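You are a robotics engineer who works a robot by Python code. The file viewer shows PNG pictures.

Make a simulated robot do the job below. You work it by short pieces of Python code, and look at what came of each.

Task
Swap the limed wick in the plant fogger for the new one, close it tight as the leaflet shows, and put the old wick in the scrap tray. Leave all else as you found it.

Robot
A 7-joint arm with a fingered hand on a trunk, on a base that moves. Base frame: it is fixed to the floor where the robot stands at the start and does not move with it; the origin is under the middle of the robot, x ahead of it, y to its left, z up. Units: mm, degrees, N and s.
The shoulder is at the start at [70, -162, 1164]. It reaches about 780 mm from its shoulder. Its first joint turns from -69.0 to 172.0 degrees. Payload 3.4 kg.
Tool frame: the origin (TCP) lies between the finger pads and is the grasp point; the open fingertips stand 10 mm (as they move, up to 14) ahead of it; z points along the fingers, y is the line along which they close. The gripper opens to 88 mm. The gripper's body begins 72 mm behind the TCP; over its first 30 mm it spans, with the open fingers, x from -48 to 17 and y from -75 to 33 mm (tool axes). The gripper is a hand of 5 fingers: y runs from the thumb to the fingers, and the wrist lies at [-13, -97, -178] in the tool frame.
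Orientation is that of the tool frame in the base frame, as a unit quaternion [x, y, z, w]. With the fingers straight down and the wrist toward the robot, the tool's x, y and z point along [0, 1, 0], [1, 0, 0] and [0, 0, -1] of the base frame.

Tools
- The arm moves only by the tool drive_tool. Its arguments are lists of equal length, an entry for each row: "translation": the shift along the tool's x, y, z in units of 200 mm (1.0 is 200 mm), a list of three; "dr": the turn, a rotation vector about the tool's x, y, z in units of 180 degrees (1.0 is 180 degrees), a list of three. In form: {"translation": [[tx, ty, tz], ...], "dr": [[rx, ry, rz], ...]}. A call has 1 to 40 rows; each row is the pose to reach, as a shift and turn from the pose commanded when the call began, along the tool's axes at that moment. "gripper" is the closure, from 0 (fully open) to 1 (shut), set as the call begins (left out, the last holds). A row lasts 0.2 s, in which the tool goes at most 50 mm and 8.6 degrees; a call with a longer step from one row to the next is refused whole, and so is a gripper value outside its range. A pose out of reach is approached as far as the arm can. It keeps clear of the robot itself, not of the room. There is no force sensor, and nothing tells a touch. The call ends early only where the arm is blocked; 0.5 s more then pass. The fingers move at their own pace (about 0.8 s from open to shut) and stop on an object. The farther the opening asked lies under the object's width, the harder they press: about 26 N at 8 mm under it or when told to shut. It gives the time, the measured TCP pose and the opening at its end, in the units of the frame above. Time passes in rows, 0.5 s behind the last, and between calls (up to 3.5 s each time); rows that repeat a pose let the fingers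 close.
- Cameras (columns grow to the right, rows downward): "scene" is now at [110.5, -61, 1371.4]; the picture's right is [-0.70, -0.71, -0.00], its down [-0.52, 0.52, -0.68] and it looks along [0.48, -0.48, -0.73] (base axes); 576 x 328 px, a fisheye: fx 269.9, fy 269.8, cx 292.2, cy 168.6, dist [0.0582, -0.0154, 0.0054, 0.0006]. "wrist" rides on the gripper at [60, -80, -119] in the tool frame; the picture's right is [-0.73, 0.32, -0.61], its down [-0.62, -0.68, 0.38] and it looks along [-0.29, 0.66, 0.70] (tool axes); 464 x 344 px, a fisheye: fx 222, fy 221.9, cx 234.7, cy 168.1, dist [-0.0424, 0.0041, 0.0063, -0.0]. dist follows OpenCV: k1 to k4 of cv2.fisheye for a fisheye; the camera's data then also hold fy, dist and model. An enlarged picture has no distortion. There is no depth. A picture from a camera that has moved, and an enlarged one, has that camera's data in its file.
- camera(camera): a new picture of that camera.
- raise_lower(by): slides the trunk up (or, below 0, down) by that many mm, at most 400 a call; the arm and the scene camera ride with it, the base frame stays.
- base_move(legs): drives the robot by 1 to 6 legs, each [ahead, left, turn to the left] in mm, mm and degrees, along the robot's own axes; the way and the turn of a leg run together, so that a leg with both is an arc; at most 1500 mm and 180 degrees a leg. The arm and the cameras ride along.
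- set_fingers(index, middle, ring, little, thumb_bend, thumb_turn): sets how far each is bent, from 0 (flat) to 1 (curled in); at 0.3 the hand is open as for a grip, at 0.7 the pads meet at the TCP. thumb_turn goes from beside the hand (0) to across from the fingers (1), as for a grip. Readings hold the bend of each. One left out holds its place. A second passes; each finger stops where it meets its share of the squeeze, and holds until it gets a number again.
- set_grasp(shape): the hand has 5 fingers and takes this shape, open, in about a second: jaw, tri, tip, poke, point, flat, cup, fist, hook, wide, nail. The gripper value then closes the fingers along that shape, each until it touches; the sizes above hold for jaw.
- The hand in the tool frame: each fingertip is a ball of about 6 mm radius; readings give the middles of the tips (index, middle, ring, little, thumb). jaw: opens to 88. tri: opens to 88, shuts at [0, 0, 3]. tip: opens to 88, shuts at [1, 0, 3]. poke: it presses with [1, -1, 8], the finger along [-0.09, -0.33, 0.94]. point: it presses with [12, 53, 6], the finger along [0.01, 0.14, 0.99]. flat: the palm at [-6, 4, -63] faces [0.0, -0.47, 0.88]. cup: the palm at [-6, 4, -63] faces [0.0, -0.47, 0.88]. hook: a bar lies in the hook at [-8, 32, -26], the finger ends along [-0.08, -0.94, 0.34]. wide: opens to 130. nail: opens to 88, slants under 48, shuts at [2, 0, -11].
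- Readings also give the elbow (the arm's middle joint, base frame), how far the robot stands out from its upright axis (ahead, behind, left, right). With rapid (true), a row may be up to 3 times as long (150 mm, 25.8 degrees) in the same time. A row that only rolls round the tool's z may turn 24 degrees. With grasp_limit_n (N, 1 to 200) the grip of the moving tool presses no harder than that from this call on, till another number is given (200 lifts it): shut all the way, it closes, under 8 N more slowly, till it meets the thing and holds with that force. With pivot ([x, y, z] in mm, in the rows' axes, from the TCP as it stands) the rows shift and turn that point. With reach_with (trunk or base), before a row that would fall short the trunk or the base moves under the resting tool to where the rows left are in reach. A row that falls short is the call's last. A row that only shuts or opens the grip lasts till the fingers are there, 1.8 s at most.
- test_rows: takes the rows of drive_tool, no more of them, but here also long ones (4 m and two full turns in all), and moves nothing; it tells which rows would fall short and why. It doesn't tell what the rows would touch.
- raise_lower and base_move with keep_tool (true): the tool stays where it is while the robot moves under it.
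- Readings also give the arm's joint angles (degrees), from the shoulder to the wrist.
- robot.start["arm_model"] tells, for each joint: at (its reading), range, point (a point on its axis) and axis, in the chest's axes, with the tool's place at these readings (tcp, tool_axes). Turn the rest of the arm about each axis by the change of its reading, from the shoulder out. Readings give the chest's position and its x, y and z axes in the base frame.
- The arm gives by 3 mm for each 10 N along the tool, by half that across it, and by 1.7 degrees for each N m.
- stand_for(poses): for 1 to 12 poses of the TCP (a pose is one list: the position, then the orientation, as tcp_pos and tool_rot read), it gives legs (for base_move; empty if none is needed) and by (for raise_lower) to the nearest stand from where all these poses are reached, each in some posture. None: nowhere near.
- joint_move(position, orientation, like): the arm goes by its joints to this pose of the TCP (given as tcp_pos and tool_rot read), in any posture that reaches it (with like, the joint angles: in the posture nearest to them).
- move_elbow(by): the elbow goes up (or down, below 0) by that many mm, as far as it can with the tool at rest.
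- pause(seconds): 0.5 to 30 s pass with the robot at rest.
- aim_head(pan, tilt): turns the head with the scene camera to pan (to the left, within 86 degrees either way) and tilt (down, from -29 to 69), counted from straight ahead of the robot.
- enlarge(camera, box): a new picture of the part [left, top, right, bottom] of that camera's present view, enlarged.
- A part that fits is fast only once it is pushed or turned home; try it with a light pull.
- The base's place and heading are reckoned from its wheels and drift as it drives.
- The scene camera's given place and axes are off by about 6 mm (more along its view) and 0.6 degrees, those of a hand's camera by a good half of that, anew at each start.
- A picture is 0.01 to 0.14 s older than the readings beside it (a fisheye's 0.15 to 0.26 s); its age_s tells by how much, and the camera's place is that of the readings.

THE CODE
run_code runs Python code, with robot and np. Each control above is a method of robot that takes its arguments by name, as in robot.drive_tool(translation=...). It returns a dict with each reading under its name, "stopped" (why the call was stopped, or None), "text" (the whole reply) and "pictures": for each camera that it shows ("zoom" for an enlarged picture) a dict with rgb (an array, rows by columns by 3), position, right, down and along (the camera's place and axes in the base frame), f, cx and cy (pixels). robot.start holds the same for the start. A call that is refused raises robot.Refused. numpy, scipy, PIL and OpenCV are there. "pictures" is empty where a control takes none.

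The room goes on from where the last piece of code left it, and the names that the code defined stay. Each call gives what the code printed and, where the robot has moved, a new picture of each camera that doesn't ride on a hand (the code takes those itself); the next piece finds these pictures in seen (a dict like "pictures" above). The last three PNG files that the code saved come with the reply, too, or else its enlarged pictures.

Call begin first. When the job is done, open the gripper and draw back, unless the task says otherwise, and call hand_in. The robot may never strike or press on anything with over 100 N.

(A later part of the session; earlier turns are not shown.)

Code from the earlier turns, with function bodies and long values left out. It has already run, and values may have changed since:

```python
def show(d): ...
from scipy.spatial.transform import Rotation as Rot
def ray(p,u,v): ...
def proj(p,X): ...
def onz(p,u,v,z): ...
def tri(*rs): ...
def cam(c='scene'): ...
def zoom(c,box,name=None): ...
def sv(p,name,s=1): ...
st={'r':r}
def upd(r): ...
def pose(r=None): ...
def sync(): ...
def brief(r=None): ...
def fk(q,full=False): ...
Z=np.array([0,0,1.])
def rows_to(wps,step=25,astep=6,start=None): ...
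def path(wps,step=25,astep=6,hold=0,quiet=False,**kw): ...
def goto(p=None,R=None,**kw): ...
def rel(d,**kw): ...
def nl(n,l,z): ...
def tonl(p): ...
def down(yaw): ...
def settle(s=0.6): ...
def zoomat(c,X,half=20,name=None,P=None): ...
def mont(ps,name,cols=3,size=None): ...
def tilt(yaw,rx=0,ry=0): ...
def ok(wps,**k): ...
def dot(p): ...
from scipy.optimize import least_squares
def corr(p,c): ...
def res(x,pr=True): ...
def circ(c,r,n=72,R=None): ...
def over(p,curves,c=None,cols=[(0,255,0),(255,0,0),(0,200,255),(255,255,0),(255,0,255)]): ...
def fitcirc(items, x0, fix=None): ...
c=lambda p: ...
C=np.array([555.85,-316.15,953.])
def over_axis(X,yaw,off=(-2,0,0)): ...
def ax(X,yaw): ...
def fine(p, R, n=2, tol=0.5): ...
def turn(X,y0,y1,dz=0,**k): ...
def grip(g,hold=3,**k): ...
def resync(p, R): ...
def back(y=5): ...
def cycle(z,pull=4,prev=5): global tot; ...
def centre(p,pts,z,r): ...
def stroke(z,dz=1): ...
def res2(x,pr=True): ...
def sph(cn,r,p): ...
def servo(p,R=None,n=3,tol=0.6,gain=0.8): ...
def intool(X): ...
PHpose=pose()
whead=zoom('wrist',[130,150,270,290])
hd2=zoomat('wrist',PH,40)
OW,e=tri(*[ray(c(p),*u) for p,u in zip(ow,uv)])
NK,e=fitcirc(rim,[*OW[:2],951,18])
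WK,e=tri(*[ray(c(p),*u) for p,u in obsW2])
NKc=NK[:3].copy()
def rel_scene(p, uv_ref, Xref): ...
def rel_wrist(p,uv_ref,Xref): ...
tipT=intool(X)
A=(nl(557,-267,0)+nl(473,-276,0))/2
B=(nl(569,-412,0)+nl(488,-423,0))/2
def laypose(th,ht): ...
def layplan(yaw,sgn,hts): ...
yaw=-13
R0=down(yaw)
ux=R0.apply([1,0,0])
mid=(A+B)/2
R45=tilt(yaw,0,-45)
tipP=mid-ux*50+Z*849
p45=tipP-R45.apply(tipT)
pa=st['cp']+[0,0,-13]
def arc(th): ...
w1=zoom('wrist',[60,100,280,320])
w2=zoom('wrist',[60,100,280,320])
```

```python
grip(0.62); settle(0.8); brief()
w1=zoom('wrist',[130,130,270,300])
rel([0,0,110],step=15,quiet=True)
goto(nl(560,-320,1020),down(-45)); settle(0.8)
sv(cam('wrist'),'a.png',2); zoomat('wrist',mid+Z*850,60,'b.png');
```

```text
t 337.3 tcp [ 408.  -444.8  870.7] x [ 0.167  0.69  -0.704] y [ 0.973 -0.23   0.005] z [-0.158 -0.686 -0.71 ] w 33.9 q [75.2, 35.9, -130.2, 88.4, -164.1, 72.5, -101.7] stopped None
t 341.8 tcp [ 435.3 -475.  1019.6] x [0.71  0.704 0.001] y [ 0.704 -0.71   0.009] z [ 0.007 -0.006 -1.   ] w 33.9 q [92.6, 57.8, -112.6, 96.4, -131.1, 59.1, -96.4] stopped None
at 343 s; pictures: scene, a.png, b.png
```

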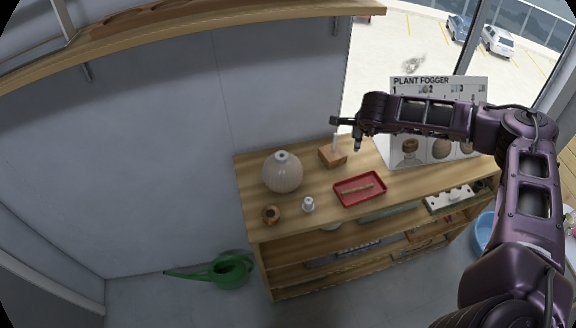

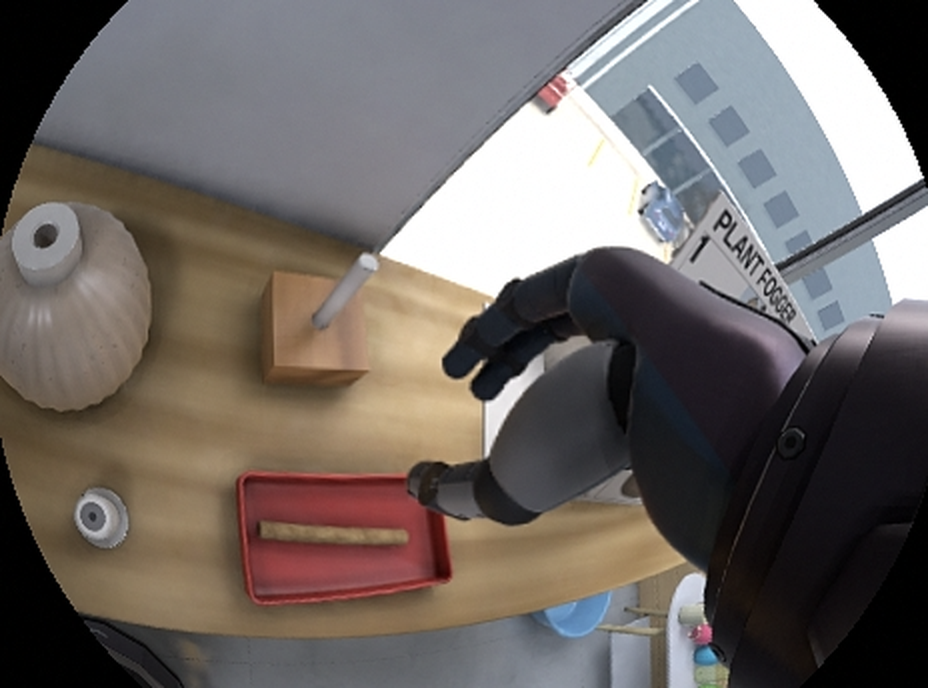

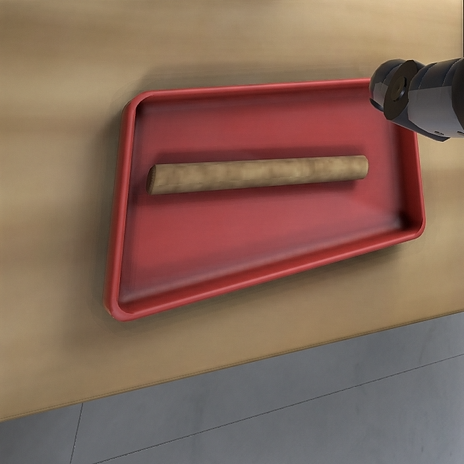

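```python
p=zoomat('wrist',mid+Z*850,60); print('length',np.linalg.norm(onz(c(p),151,180,849.5)-onz(c(p),368,167,849.5)))
Rg=down(-45); G=np.r_[WK[:2],944]-Rg.apply([0.2,-2.2,0])
path([(G+[0,0,60],Rg)],quiet=True); servo(G+[0,0,60],Rg,n=1)
rel([0,0,-60],step=12,quiet=True); servo(G,Rg); print(st['r']['fingertips'])
p=zoom('wrist',[150,150,270,270],'a.png'); zoomat('scene',WK-[0,0,30],25,'b.png');
```

```text
length 109.09235449689844
t 345.6 tcp [ 538.1 -498.7 1005.1] x [0.708 0.706 0.003] y [ 0.706 -0.708  0.003] z [ 0.004 -0.    -1.   ] w 33.9 q [86.5, 37.9, -109.0, 59.3, -117.4, 49.1, -113.7] stopped None
t 350.5 tcp [ 538.4 -499.3  943. ] x [0.709 0.705 0.002] y [ 0.705 -0.709  0.005] z [ 0.005 -0.002 -1.   ] w 33.9 q [78.9, 33.5, -109.1, 49.8, -118.4, 42.1, -113.6] stopped None
[[8.5, 23.3, 2.7], [-7.3, 23.5, 3.3], [-21.4, -6.9, -47.3], [-29.7, -6.8, -52.3], [0.1, -23.3, 2.7]]
at 351 s; pictures: scene, a.png, b.png
```

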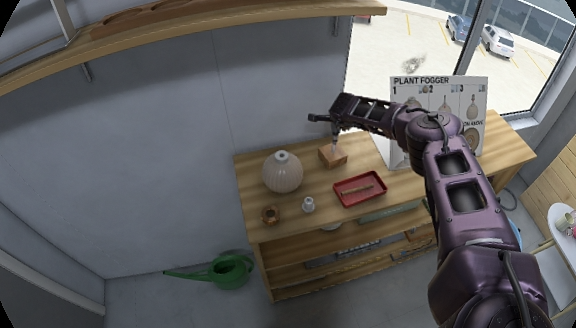

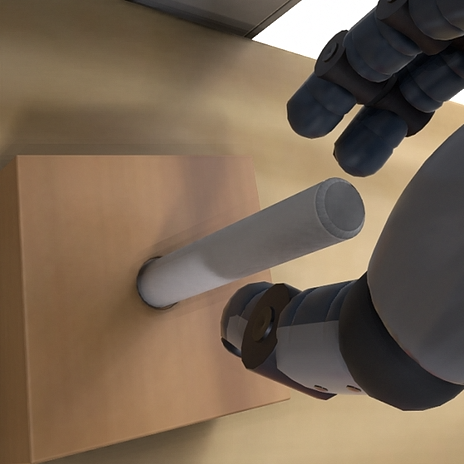

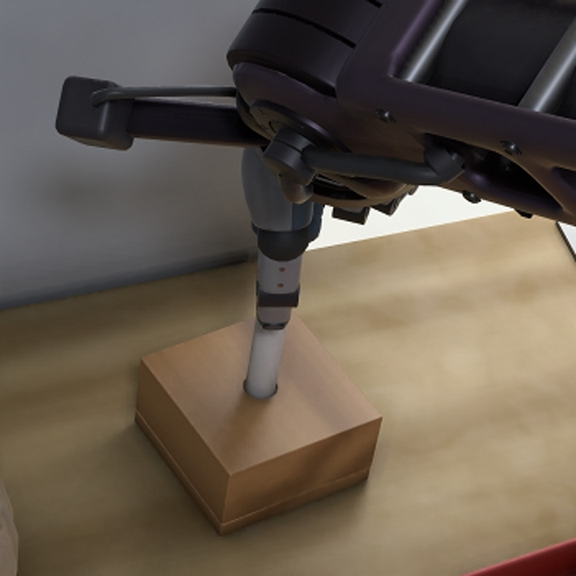

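```python
print(intool(onz(c(p),343,207,953.7)))
r=grip(1.0,hold=2,grasp_limit_n=5); settle(1.0); brief(); print(st['r']['fingertips'])
ws=[zoom('wrist',[150,150,270,270])]; ss=[zoomat('scene',WK-[0,0,30],25)]
for dz in (15,30):
    rel([0,0,dz],step=5); settle(0.8); print(st['r']['fingertips'])
    ws.append(zoom('wrist',[150,150,270,270])); ss.append(zoomat('scene',WK-[0,0,30],25))
mont(ws,'a.png',3); mont(ss,'b.png',3,size=460)
```

```text
[ -1.202  -1.433 -10.71 ]
t 353.7 tcp [ 538.3 -499.4  943. ] x [0.709 0.705 0.002] y [ 0.705 -0.709  0.005] z [ 0.005 -0.002 -1.   ] w 3.7 q [78.9, 33.5, -109.1, 49.8, -118.4, 42.1, -113.6] stopped None
[[8.6, 8.1, 3.2], [-7.8, 8.8, 2.8], [-20.5, -4.9, -53.0], [-31.0, -5.2, -58.0], [0.1, -8.5, 3.1]]
t 354.5 tcp [ 539.  -498.1  959.8] x [0.709 0.705 0.002] y [ 0.705 -0.709  0.005] z [ 0.005 -0.002 -1.   ] w 3.7 q [80.8, 34.9, -109.0, 52.8, -118.7, 43.9, -113.1] stopped None
[[8.6, 8.1, 3.2], [-7.8, 8.8, 2.8], [-20.5, -4.9, -53.0], [-31.0, -5.2, -58.0], [0.1, -8.5, 3.1]]
t 357.0 tcp [ 537.3 -499.3  989.6] x [0.709 0.705 0.002] y [ 0.705 -0.709  0.005] z [ 0.005 -0.002 -1.   ] w 3.7 q [84.4, 37.1, -108.6, 57.2, -118.0, 47.5, -113.7] stopped None
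[[8.6, 8.1, 3.2], [-7.8, 8.8, 2.8], [-20.5, -4.9, -53.0], [-31.0, -5.2, -58.0], [0.1, -8.5, 3.1]]
at 358 s; pictures: scene, a.png, b.png
```

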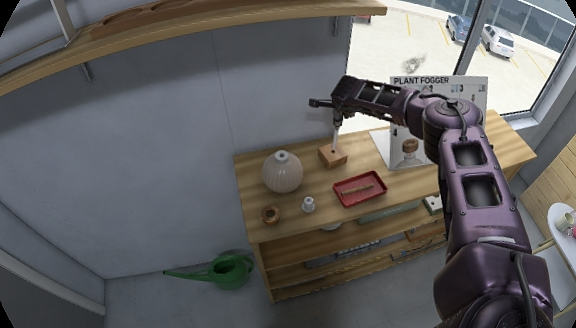

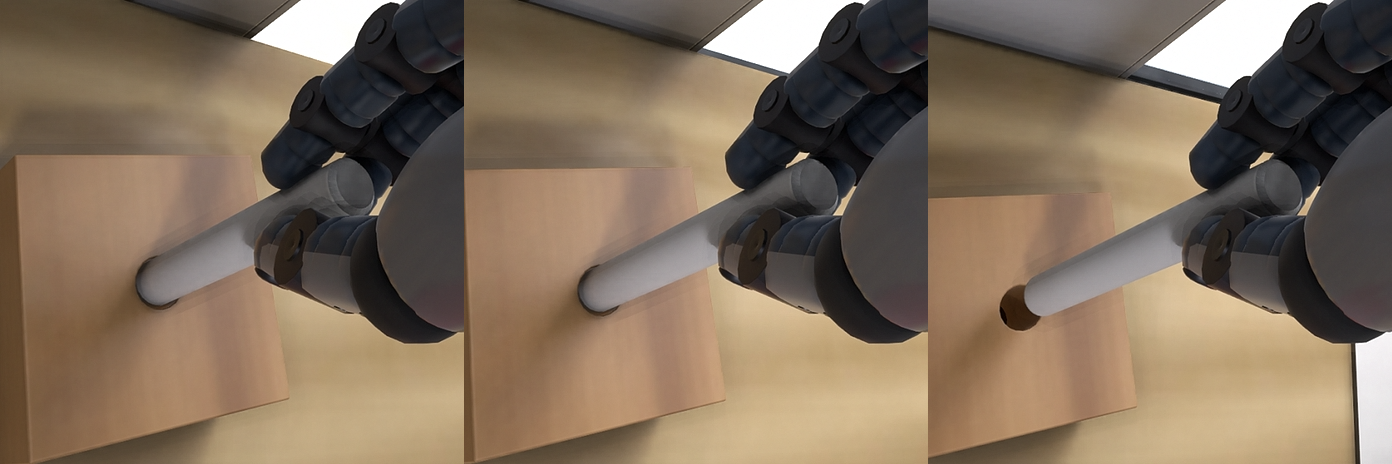

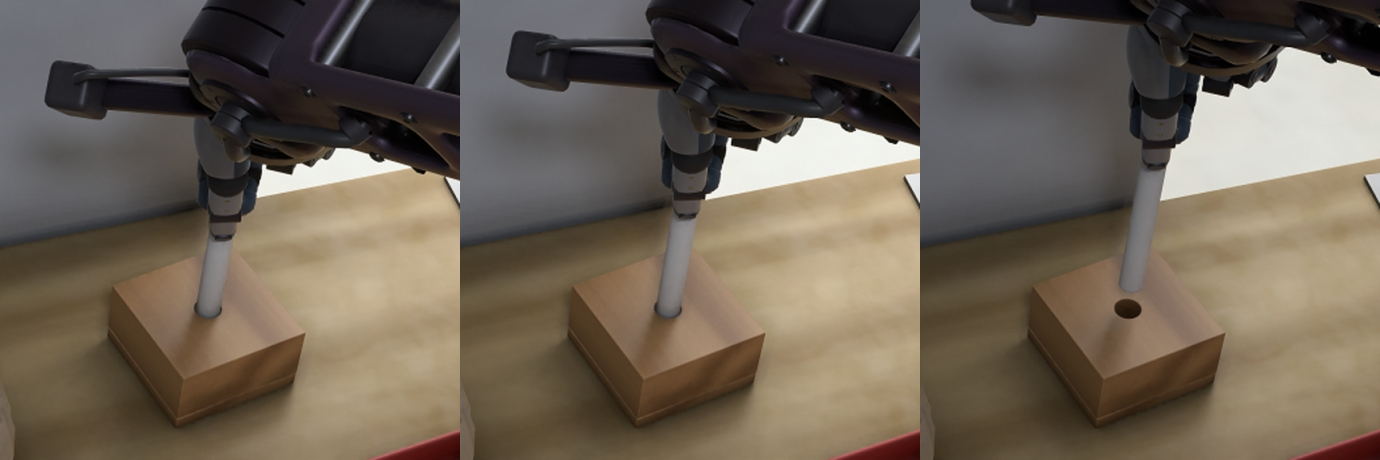

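```python
Gn=np.r_[NK[:2],1063]-Rg.apply([-0.5,-1,0])
path([(np.r_[nl(630,-300,0)[:2],1063],Rg),(Gn,Rg)],step=15,quiet=True); servo(Gn,Rg,n=2)
wq=zoom('wrist',[150,200,210,260],'a.png'); sq0=zoomat('scene',NKc+[0,0,10],12,'b.png'); sq1=zoomat('scene',NKc+[0,0,55],30,'c.png')
print(proj(c(wq),NKc),proj(sq0,NKc))
```

```text
t 364.6 tcp [ 553.  -319.1 1061.3] x [0.709 0.705 0.002] y [ 0.705 -0.709  0.005] z [ 0.005 -0.002 -1.   ] w 3.7 q [98.4, 26.8, -113.3, 82.6, -119.2, 69.3, -86.6] stopped None
[172.942 248.34 ] [290.008 306.279]
at 365 s; pictures: scene, a.png, b.png, c.png
```

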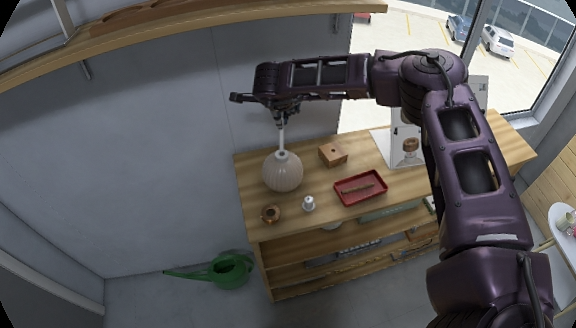

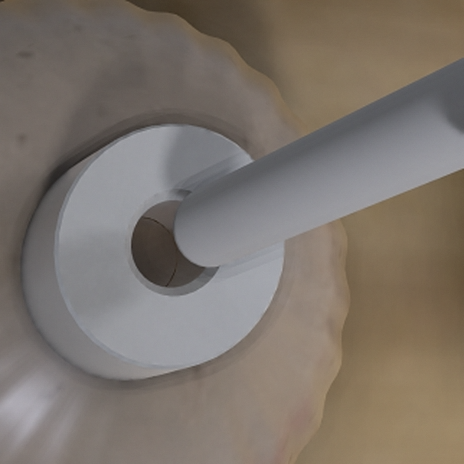

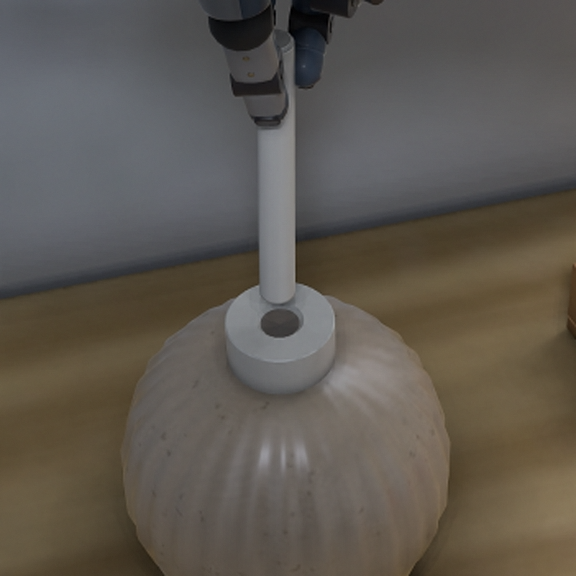

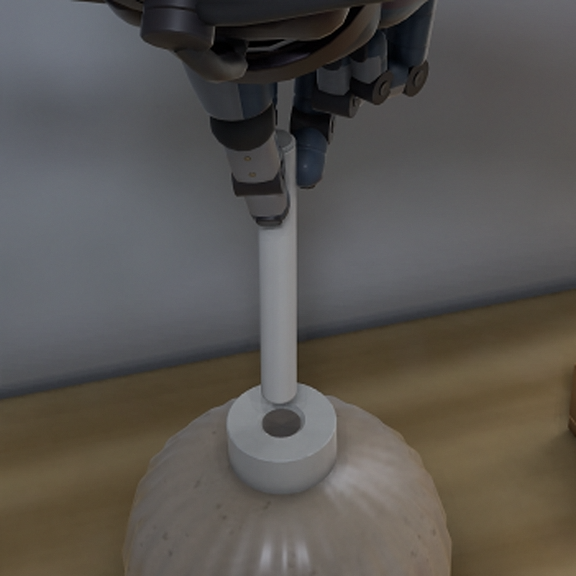

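```python
X,e=tri(ray(rel_wrist(wq,(175,242),NKc),208,229),ray(rel_scene(sq0,(280,320),NKc),277.5,292)); print(X-NKc,e,intool(X))
q=rel_wrist(wq,(175,242),NKc)
sv(over(q,[circ(NKc,8.2),circ(NKc,18.5),circ(X,5.8)],c=np.zeros(6)),'a.png',2)
```

```text
[-0.262  0.656 14.425] [0.0, 0.0] [ 0.67  -1.374 94.79 ]
at 365 s; pictures: a.png
```

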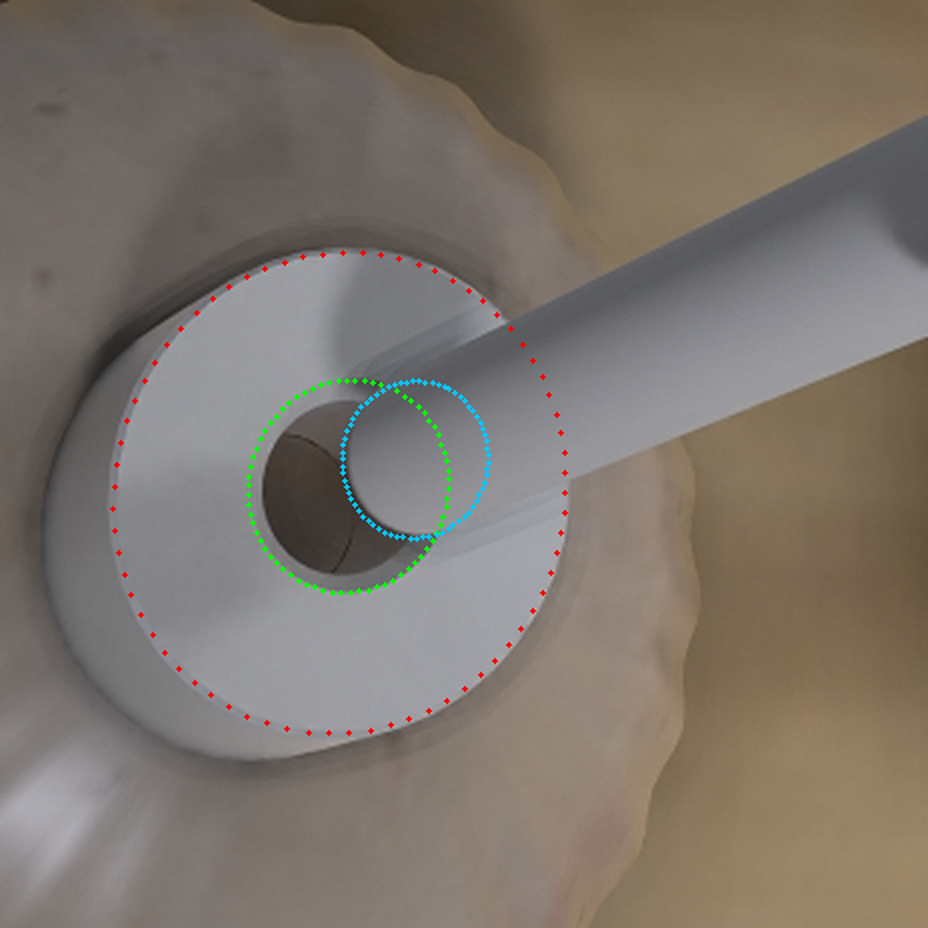

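```python
ws=[];ss=[]
for d in ([0.2,-0.3,-10],[0,0,-8],[0,0,-10]):
    rel(d,step=3,quiet=True); settle(0.7); brief()
    ws.append(zoom('wrist',[150,170,260,280])); ss.append(zoomat('scene',NKc+[0,0,35],25))
print(st['r']['fingertips'])
mont(ws,'a.png',3); mont(ss,'b.png',3,size=460)
```

```text
t 366.6 tcp [ 552.5 -318.7 1052.4] x [0.709 0.705 0.002] y [ 0.705 -0.709  0.005] z [ 0.005 -0.002 -1.   ] w 3.7 q [97.2, 26.4, -113.7, 81.9, -120.1, 68.5, -86.1] stopped None
t 368.1 tcp [ 554.  -318.4 1044.4] x [0.709 0.705 0.002] y [ 0.705 -0.709  0.005] z [ 0.005 -0.002 -1.   ] w 3.7 q [96.4, 26.2, -113.9, 81.5, -120.8, 67.9, -85.6] stopped None
t 369.9 tcp [ 552.9 -318.4 1035. ] x [0.709 0.705 0.002] y [ 0.705 -0.709  0.005] z [ 0.005 -0.002 -1.   ] w 3.7 q [95.3, 26.0, -114.2, 81.1, -121.7, 67.3, -85.0] stopped None
[[8.6, 8.1, 3.2], [-7.8, 8.8, 2.8], [-20.5, -4.9, -53.0], [-31.0, -5.2, -58.0], [0.1, -8.5, 3.1]]
at 370 s; pictures: scene, a.png, b.png
```

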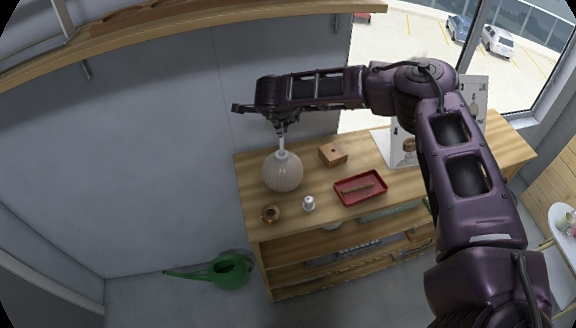

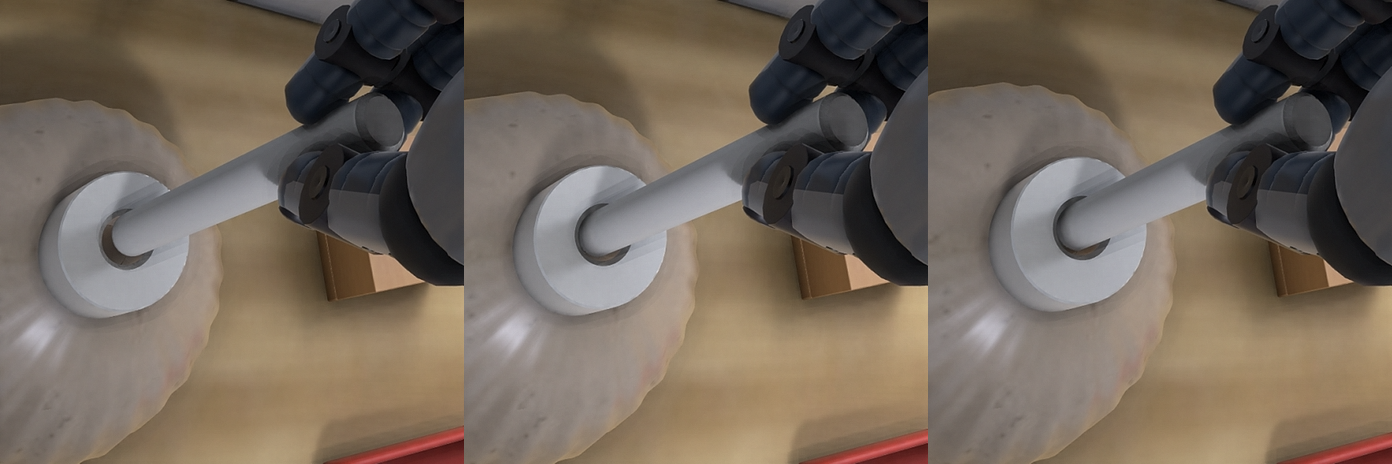

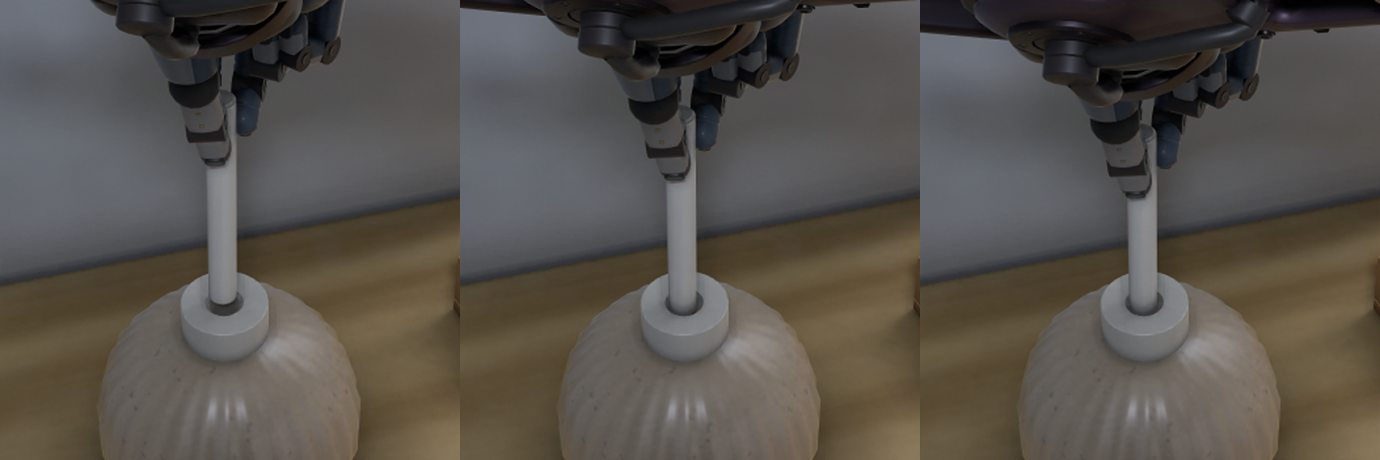

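```python
ws=[];ss=[]
for d in ([0,-0.8,-35],[0,0,-27],[0,0,-7.5]):
    rel(d,step=5,quiet=True); settle(0.7); brief()
    ws.append(zoom('wrist',[150,170,260,280])); ss.append(zoomat('scene',NKc+[0,0,15],25))
print(st['r']['fingertips'])
mont(ws,'a.png',3); mont(ss,'b.png',3,size=460)
```

```text
t 372.6 tcp [ 553.  -319.5  999.4] x [0.709 0.705 0.002] y [ 0.705 -0.709  0.005] z [ 0.005 -0.002 -1.   ] w 3.6 q [91.3, 25.0, -115.3, 78.6, -124.8, 64.5, -83.1] stopped None
t 374.7 tcp [ 553.  -320.1  973.1] x [0.709 0.705 0.002] y [ 0.705 -0.709  0.005] z [ 0.005 -0.002 -1.   ] w 3.5 q [88.2, 23.9, -116.0, 76.0, -126.9, 62.3, -81.8] stopped None
t 376.2 tcp [ 553.1 -320.7  966.1] x [0.708 0.706 0.004] y [ 0.706 -0.708  0.006] z [ 0.007 -0.001 -1.   ] w 4.0 q [87.2, 23.4, -116.2, 74.9, -127.5, 61.6, -81.6] stopped None
[[6.8, 7.8, 3.1], [-8.3, 8.1, 3.3], [-21.5, -3.8, -53.7], [-31.0, -5.2, -58.0], [0.8, -9.2, 3.4]]
at 376 s; pictures: scene, a.png, b.png
```

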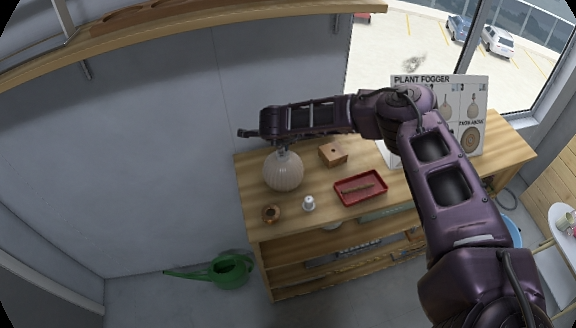

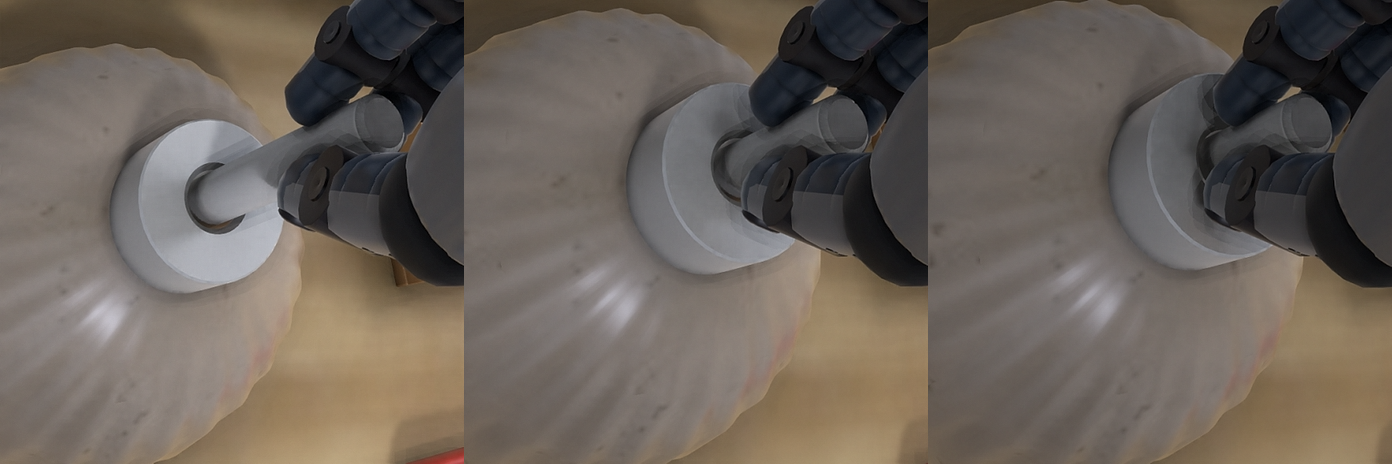

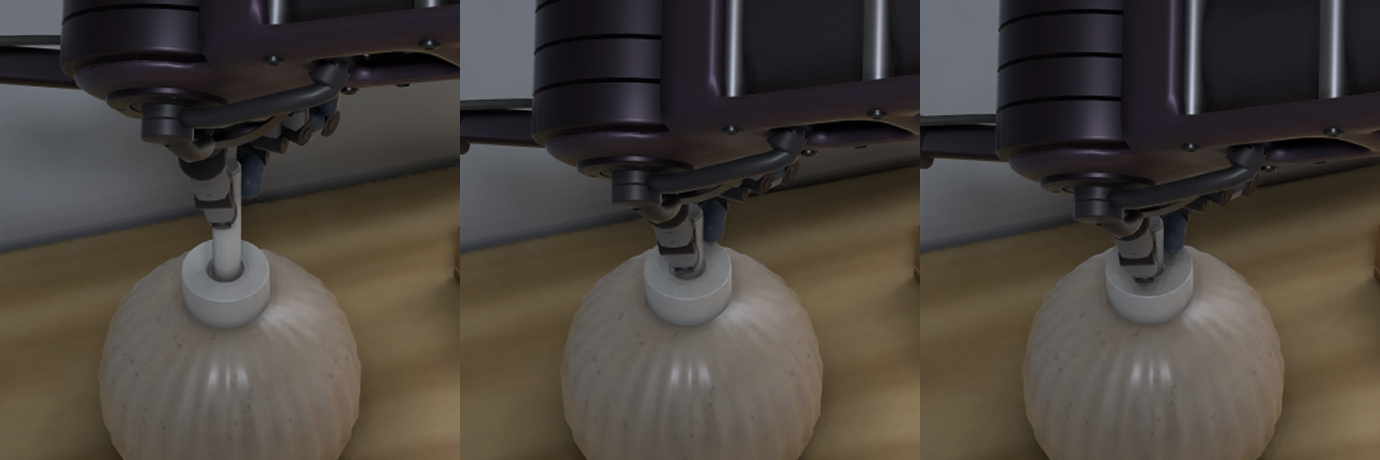

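```python
rel([0,0.8,-1.5],quiet=True); settle(0.5); brief()
grip(0.6); settle(0.6)
rel([0,0,55],step=12,quiet=True)
nv=[]
for R,off in [(down(-85),(15,10,45)),(down(-45),(15,10,45)),(down(-5),(15,15,45))]:
    p=np.r_[C[:2],978]-R.apply(off); goto(p,R,quiet=True); settle(0.8); nv.append(zoomat('wrist',[*C[:2],962],30))
mont(nv,'a.png',3); zoomat('scene',NKc+[0,0,15],25,'b.png');
```

```text
t 377.1 tcp [ 552.7 -320.2  965.7] x [0.71  0.704 0.003] y [ 0.704 -0.71   0.008] z [ 0.008 -0.003 -1.   ] w 4.2 q [87.2, 23.4, -116.2, 75.1, -127.7, 61.7, -81.4] stopped None
at 389 s; pictures: scene, a.png, b.png
```

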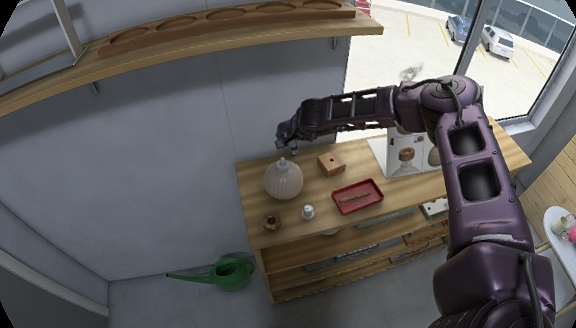

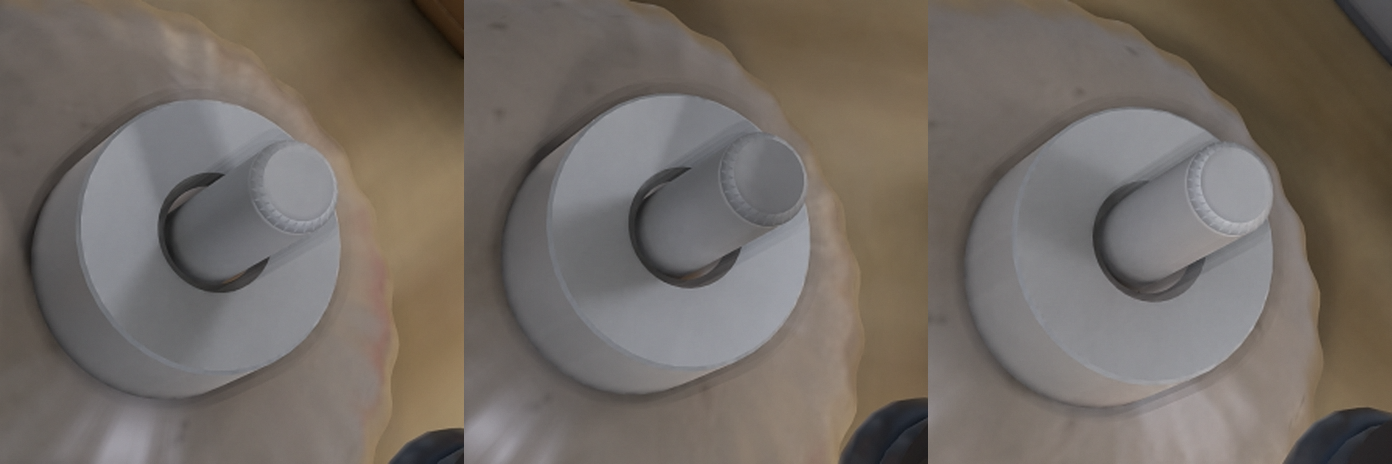

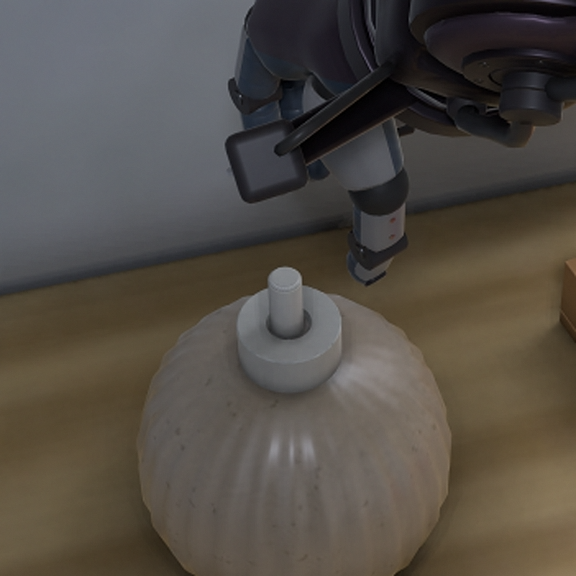

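```python
uv=[(298,182),(768-464,175),(1235-928,185)]
NW,e=tri(*[ray(c(p),*u) for p,u in zip(nv,uv)]); print('new wick top',NW,e, 'old',OW)
rim2=[(c(nv[0]),[(81,222),(200,100),(340,245),(215,372),(120,326)]),(c(nv[1]),[(552-464,215),(672-464,95),(809-464,245),(690-464,368),(591-464,322)]),(c(nv[2]),[(1018-928,230),(1135-928,109),(1272-928,260),(1155-928,382),(1057-928,337)])]
NK2,e=fitcirc(rim2,NK); print(NK2,e); print(fitcirc(rim2,NK,fix={2:952.08})[0])
for p,u in zip(nv,uv): print(onz(c(p),*u,977))
print(tri(ray(c(whead),828-464,616-464),ray(c(hd2),1179-928,658-464)), onz(c(hd2),1179-928,658-464,875.5),onz(c(whead),828-464,616-464,875.5),PHpose[0])
print(st['r']['chest position'])
```

```text
new wick top [ 553.982 -318.293  979.039] [0.4, 0.8, 0.5] old [ 552.852 -319.209  976.979]
[ 553.766 -319.227  954.757   18.27 ] [-0.38 -0.22  0.29  0.34 -0.02  0.3   0.97 -0.26 -0.67 -0.36  0.02 -0.38
 -0.3   0.35  0.34]
[ 554.231 -320.464  952.08    18.457]
[ 553.142 -319.577  977.   ]
[ 555.249 -319.568  977.   ]
[ 554.535 -318.943  977.   ]
(array([ 431.282, -326.366,  876.083]), [0.1, 0.1]) [ 431.072 -326.643  875.5  ] [ 431.184 -326.894  875.5  ] [ 428.  -328.3  861.1]
[1.2, -3.0, 1332.1]
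at 389 s; pictures: none, as the robot has not moved
```

```python
HD=np.array([431.2,-326.7,876.])
Rh=down(-70); Gh=np.r_[HD[:2],864]-Rh.apply([0,-0.5,0])
grip(0.42)
path([(np.r_[nl(560,-170,0)[:2],1030],down(-40)),(Gh+[0,0,150],Rh),(Gh+[0,0,45],Rh)],quiet=True); servo(Gh+[0,0,45],Rh,n=1)
pa_=zoomat('wrist',HD,40)
rel([0,0,-45],step=10,quiet=True); servo(Gh,Rh); print(st['r']['fingertips'])
p=zoom('wrist',[150,150,270,270]); mont([pa_,p],'a.png',2)
```

```text
t 396.1 tcp [ 432.8 -327.8  908.6] x [0.941 0.339 0.001] y [ 0.339 -0.941  0.004] z [ 0.003 -0.004 -1.   ] w 49.1 q [82.3, 23.2, -133.4, 87.9, -130.9, 69.8, -38.1] stopped None
t 400.8 tcp [ 431.5 -326.9  863.8] x [0.941 0.339 0.001] y [ 0.339 -0.941  0.004] z [ 0.003 -0.004 -1.   ] w 49.1 q [75.3, 21.3, -131.7, 80.2, -134.1, 67.4, -38.7] stopped None
[[7.6, 31.1, 3.4], [-7.3, 31.4, 2.6], [-21.6, -6.1, -46.3], [-30.9, -7.3, -52.0], [0.5, -32.3, 2.8]]
at 401 s; pictures: scene, a.png
```

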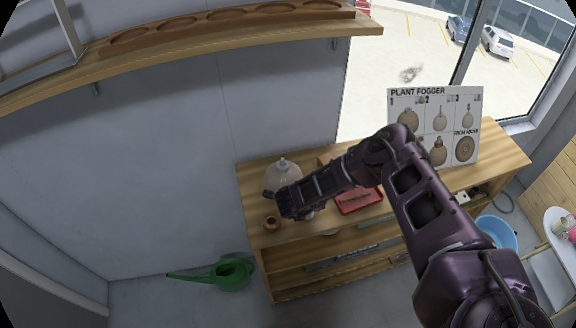

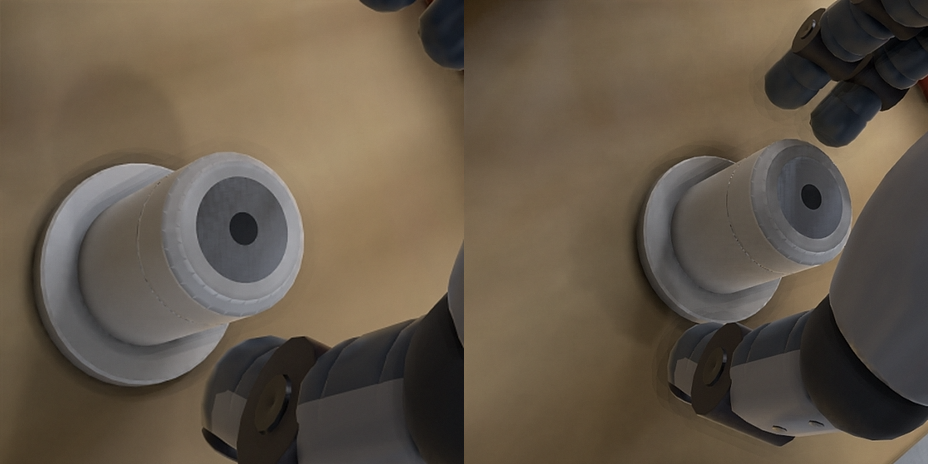

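```python
X,e=tri(ray(c(pa_),242.5,228.5),ray(c(p),811-464,196.5)); print(X,e,intool(X),intool(onz(c(p),811-464,196.5,876)))
r=grip(1.0,hold=2,grasp_limit_n=5); settle(1.2); brief(); print(st['r']['fingertips'])
p1=zoom('wrist',[150,150,270,270])
rel([0,0,25],step=5); settle(0.7); print(st['r']['fingertips'])
p2=zoom('wrist',[150,150,270,270]); mont([p,p1,p2],'a.png',3)
```

```text
[ 429.119 -330.486  869.862] [0.7, 0.7] [-3.448  2.593 -6.055] [  0.536  -1.494 -12.206]
t 404.4 tcp [ 431.5 -326.9  865.4] x [0.941 0.337 0.001] y [ 0.337 -0.941  0.004] z [ 0.003 -0.004 -1.   ] w 18.0 q [75.3, 21.3, -131.7, 80.2, -134.1, 67.4, -38.7] stopped None
[[6.8, 12.8, 3.9], [-8.8, 13.1, 2.9], [-20.3, -4.7, -54.0], [-30.6, -5.3, -57.8], [-1.1, -18.9, 2.2]]
t 405.7 tcp [ 431.9 -327.8  889. ] x [0.941 0.337 0.001] y [ 0.337 -0.941  0.004] z [ 0.003 -0.004 -1.   ] w 18.2 q [78.8, 23.1, -131.2, 85.2, -133.0, 69.9, -38.9] stopped None
[[6.8, 12.8, 3.9], [-8.8, 13.1, 2.9], [-20.3, -4.7, -54.0], [-30.6, -5.3, -57.8], [0.2, -18.7, 1.8]]
at 406 s; pictures: scene, a.png
```

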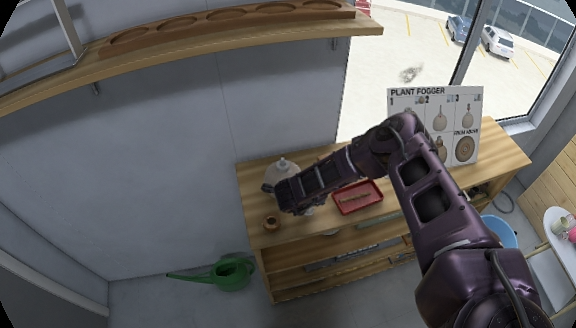

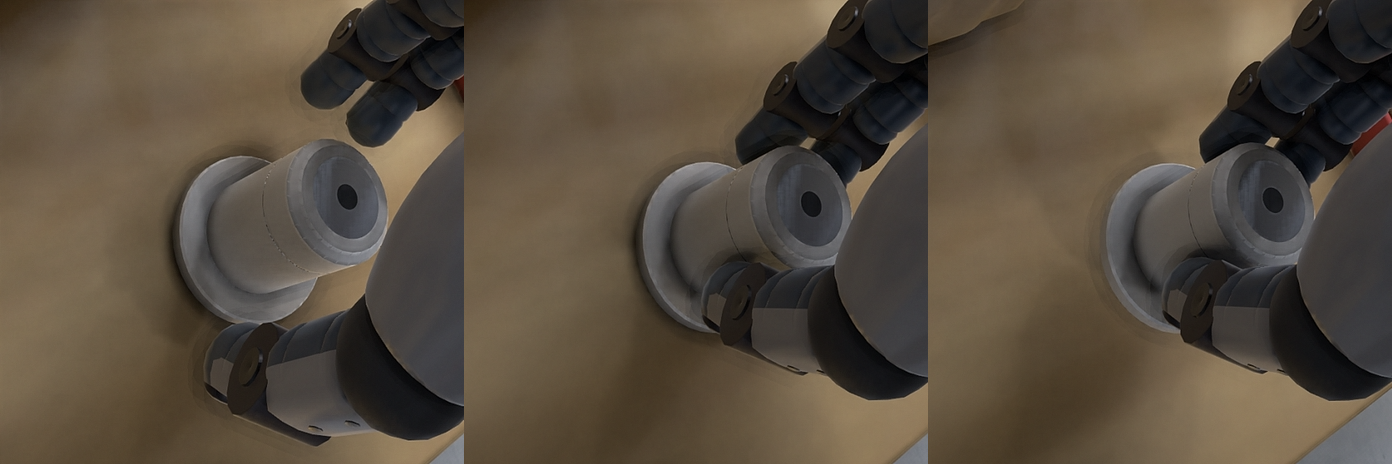

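```python
NKc=np.array([553.9,-319.6,953.])
Gn=np.r_[NKc[:2],1011]-Rg.apply([0,-2.3,0])
path([(np.r_[st['cp'][:2],1030],st['cR']),(Gn+[0,0,19],Rg),(Gn,Rg)],step=15,quiet=True); servo(Gn,Rg,n=2)
wq=zoom('wrist',[160,170,260,270],'a.png'); sq0=zoomat('scene',NKc+[0,0,30],12,'b.png')
print(st['r']['fingertips'])
```

```text
t 415.2 tcp [ 555.4 -321.8 1012. ] x [ 0.704  0.711 -0.   ] y [ 0.711 -0.704 -0.004] z [-0.003  0.003 -1.   ] w 17.7 q [91.9, 21.0, -125.0, 74.4, -121.9, 56.6, -79.3] stopped None
[[8.3, 13.0, 3.3], [-7.7, 12.7, 3.7], [-21.1, -4.5, -52.4], [-31.1, -4.4, -57.2], [-0.3, -17.6, 1.3]]
at 415 s; pictures: scene, a.png, b.png
```

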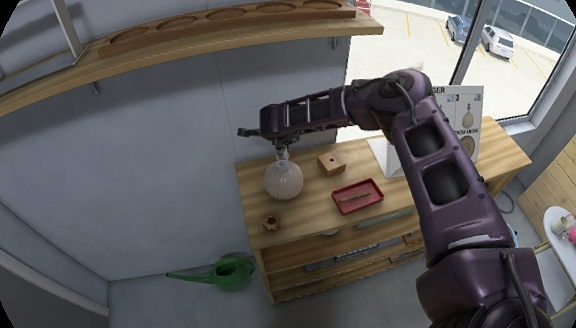

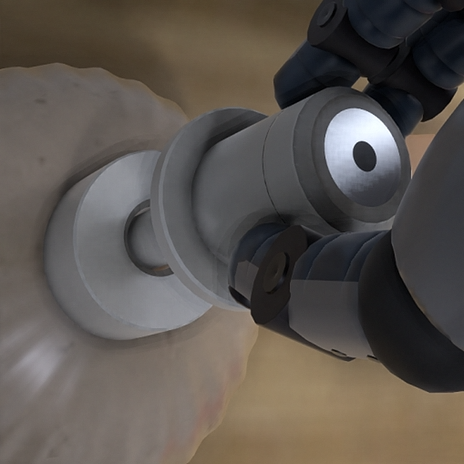

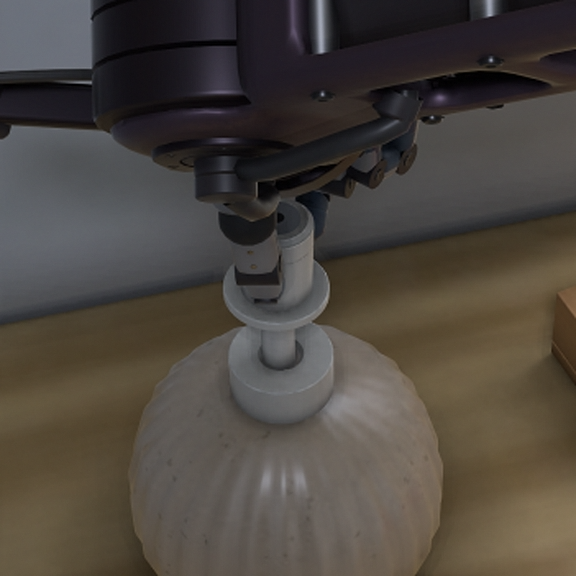

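```python
def joint(wp,sp,neck_w,neck_s,obj_w,obj_s,robj,z0,rneck=18.4,zneck=953):
    nk,e=fitcirc([(c(wp),neck_w)],[*NKc[:2],zneck,rneck],fix={2:zneck,3:rneck}); 
    # scene: shift so the neck rim fits
    def fs(d):
        q=dict(sp); q['cx']+=d[0]; q['cy']+=d[1]
        return [np.hypot(*(onz(q,*uv,zneck)[:2]-nk[:2]))-rneck for uv in neck_s]
    s=least_squares(fs,[0,0]); q=dict(sp); q['cx']+=s.x[0]; q['cy']+=s.x[1]
    ob,e2=fitcirc([(c(wp),obj_w),(q,obj_s)],[*nk[:2],z0,robj],fix={3:robj})
    print('neck',nk,e,np.round(s.fun,2)); print('obj',ob,e2); print('offset',ob[:3]-nk[:3],'in tool',intool(ob[:3]))
    return nk,ob,q
nk,ob,q=joint(wq,sq0,[(74,235),(95,180),(140,151),(95,295),(150,329),(200,317)],[(229,356),(333.5,356),(281,397),(245,385),(318,385)],[(159,200),(175,145),(225,108),(175,255),(225,303)],[(223,290),(329.5,288),(276,323),(240,315),(312,314)],18.5,990)
print(tri(ray(c(wq),364,156.5),ray(q,281,217)))
mont([over(wq,[circ(nk[:3],18.4),circ(ob[:3],18.5)]),over(q,[circ(nk[:3],18.4),circ(ob[:3],18.5)],c=np.zeros(6))],'a.png',2)
```

```text
neck [ 554.172 -319.329  953.      18.4  ] [ 0.27 -0.05  0.31 -0.18  0.09  0.35] [ 0.51  0.27  0.13 -0.24  0.12]
obj [ 552.59  -317.248  994.145   18.5  ] [ 0.57 -0.01 -0.47  0.16 -0.28 -0.23  0.03 -0.57  0.06  0.19]
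offset [-1.582  2.08  41.145] in tool [ 1.263 -5.12  17.878]
(array([ 553.748, -320.492, 1022.819]), [0.9, 0.9])
at 415 s; pictures: a.png
```

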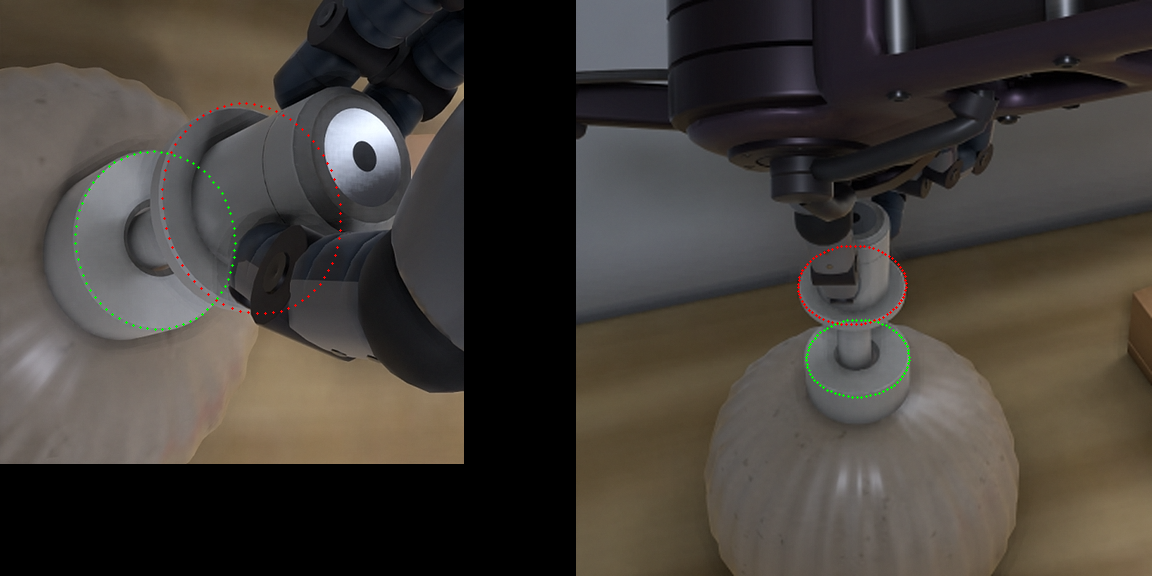

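```python
fT=np.array([1.0,-5.2,19.]); mp,mR=pose()
Rn=mR*Rot.from_rotvec(np.radians([-5.0,-1.8,0]))
tgt=np.r_[nk[:2]+[0,0.4],986.5]-Rn.apply(fT)
goto(st['cp']+(tgt-mp),(Rn*mR.inv())*st['cR'],step=4,astep=2,quiet=True); servo(tgt,Rn,n=2)
wq=zoom('wrist',[160,170,260,270],'a.png'); sq0=zoomat('scene',NKc+[0,0,30],12,'b.png')
print(st['r']['fingertips'])
```

```text
t 420.7 tcp [ 555.7 -321.  1007.2] x [ 0.704  0.71  -0.034] y [ 0.709 -0.699  0.087] z [ 0.038 -0.086 -0.996] w 17.7 q [91.2, 19.2, -126.8, 75.7, -128.6, 59.5, -73.2] stopped None
[[6.8, 12.3, 3.3], [-7.8, 13.3, 3.0], [-21.1, -4.5, -52.4], [-30.9, -5.1, -57.9], [0.0, -18.4, 1.4]]
at 421 s; pictures: scene, a.png, b.png
```

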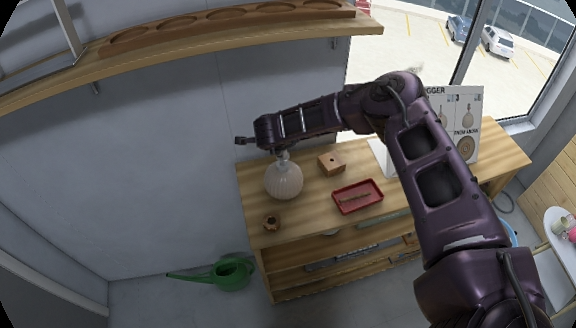

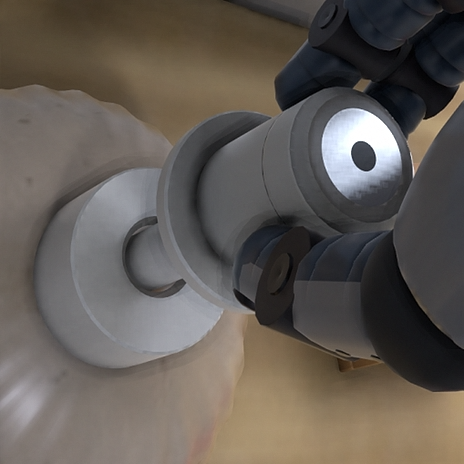

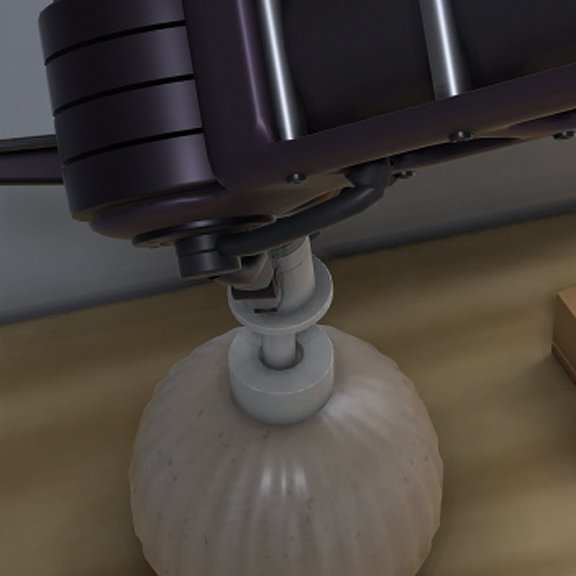

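```python
def fithead(wp,q,fl_w,fl_s,dot_w,x0):
    def f(x):
        R=Rot.from_rotvec(np.radians([x[3],x[4],0])); n=R.apply(Z); o=[]
        for p,pts in ((c(wp),fl_w),(q,fl_s)):
            for uv in pts:
                a,d=ray(p,*uv); X=a+d*((x[:3]-a)@n)/(d@n); o.append(np.linalg.norm(X-x[:3])-18.2)
        a,d=ray(c(wp),*dot_w); v=x[:3]+n*32.5-a; o+=list((v-d*(v@d))*2)
        return o
    s=least_squares(f,np.r_[x0,0,0]); n=Rot.from_rotvec(np.radians([s.x[3],s.x[4],0])).apply(Z)
    print('head',s.x,'axis',n,np.round(s.fun,2)); return s.x[:3],n
fw=[(166,205),(183,146),(235,112),(183,258),(230,302)]; fs=[(228,295),(332.5,290),(281,328),(245,320),(316,318)]
nk,ob,q=joint(wq,sq0,[(71,255),(93,197),(140,168),(92,313),(150,352),(205,336)],[(229,356),(333.5,356),(281,397),(245,385),(318,385)],fw,fs,18.3,990)
hc,hn=fithead(wq,q,fw,fs,(363,156),ob[:3]); print(hc-nk[:3], intool(hc), pose()[1].inv().apply(hn))
Rt=Rot.align_vectors([hn],[Z])[0]
mont([over(wq,[circ(nk[:3],18.4),circ(hc,18.2,R=Rt)]),over(q,[circ(nk[:3],18.4),circ(hc,18.2,R=Rt)],c=np.zeros(6))],'a.png',2)
```

```text
neck [ 553.203 -321.006  953.      18.4  ] [ 0.46 -0.17  0.26 -0.23 -0.01  0.35] [ 0.51  0.28  0.13 -0.23  0.1 ]
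obj [ 554.153 -321.577  987.138   18.3  ] [ 0.85 -0.26 -0.31  0.65  0.01 -0.46  0.21 -0.78 -0.35 -0.08]
offset [ 0.95  -0.571 34.138] in tool [-0.81  -2.447 19.964]
head [ 554.062 -322.156  988.004   -8.782   -0.457] axis [-0.008  0.153  0.988] [ 0.53  0.08 -0.39  0.21  0.03  0.34  0.1  -0.98 -0.64  0.59  0.09 -0.09
  0.11]
[ 0.859 -1.151 35.004] [-1.315 -2.031 19.148] [ 0.069 -0.026 -0.997]
at 421 s; pictures: a.png
```

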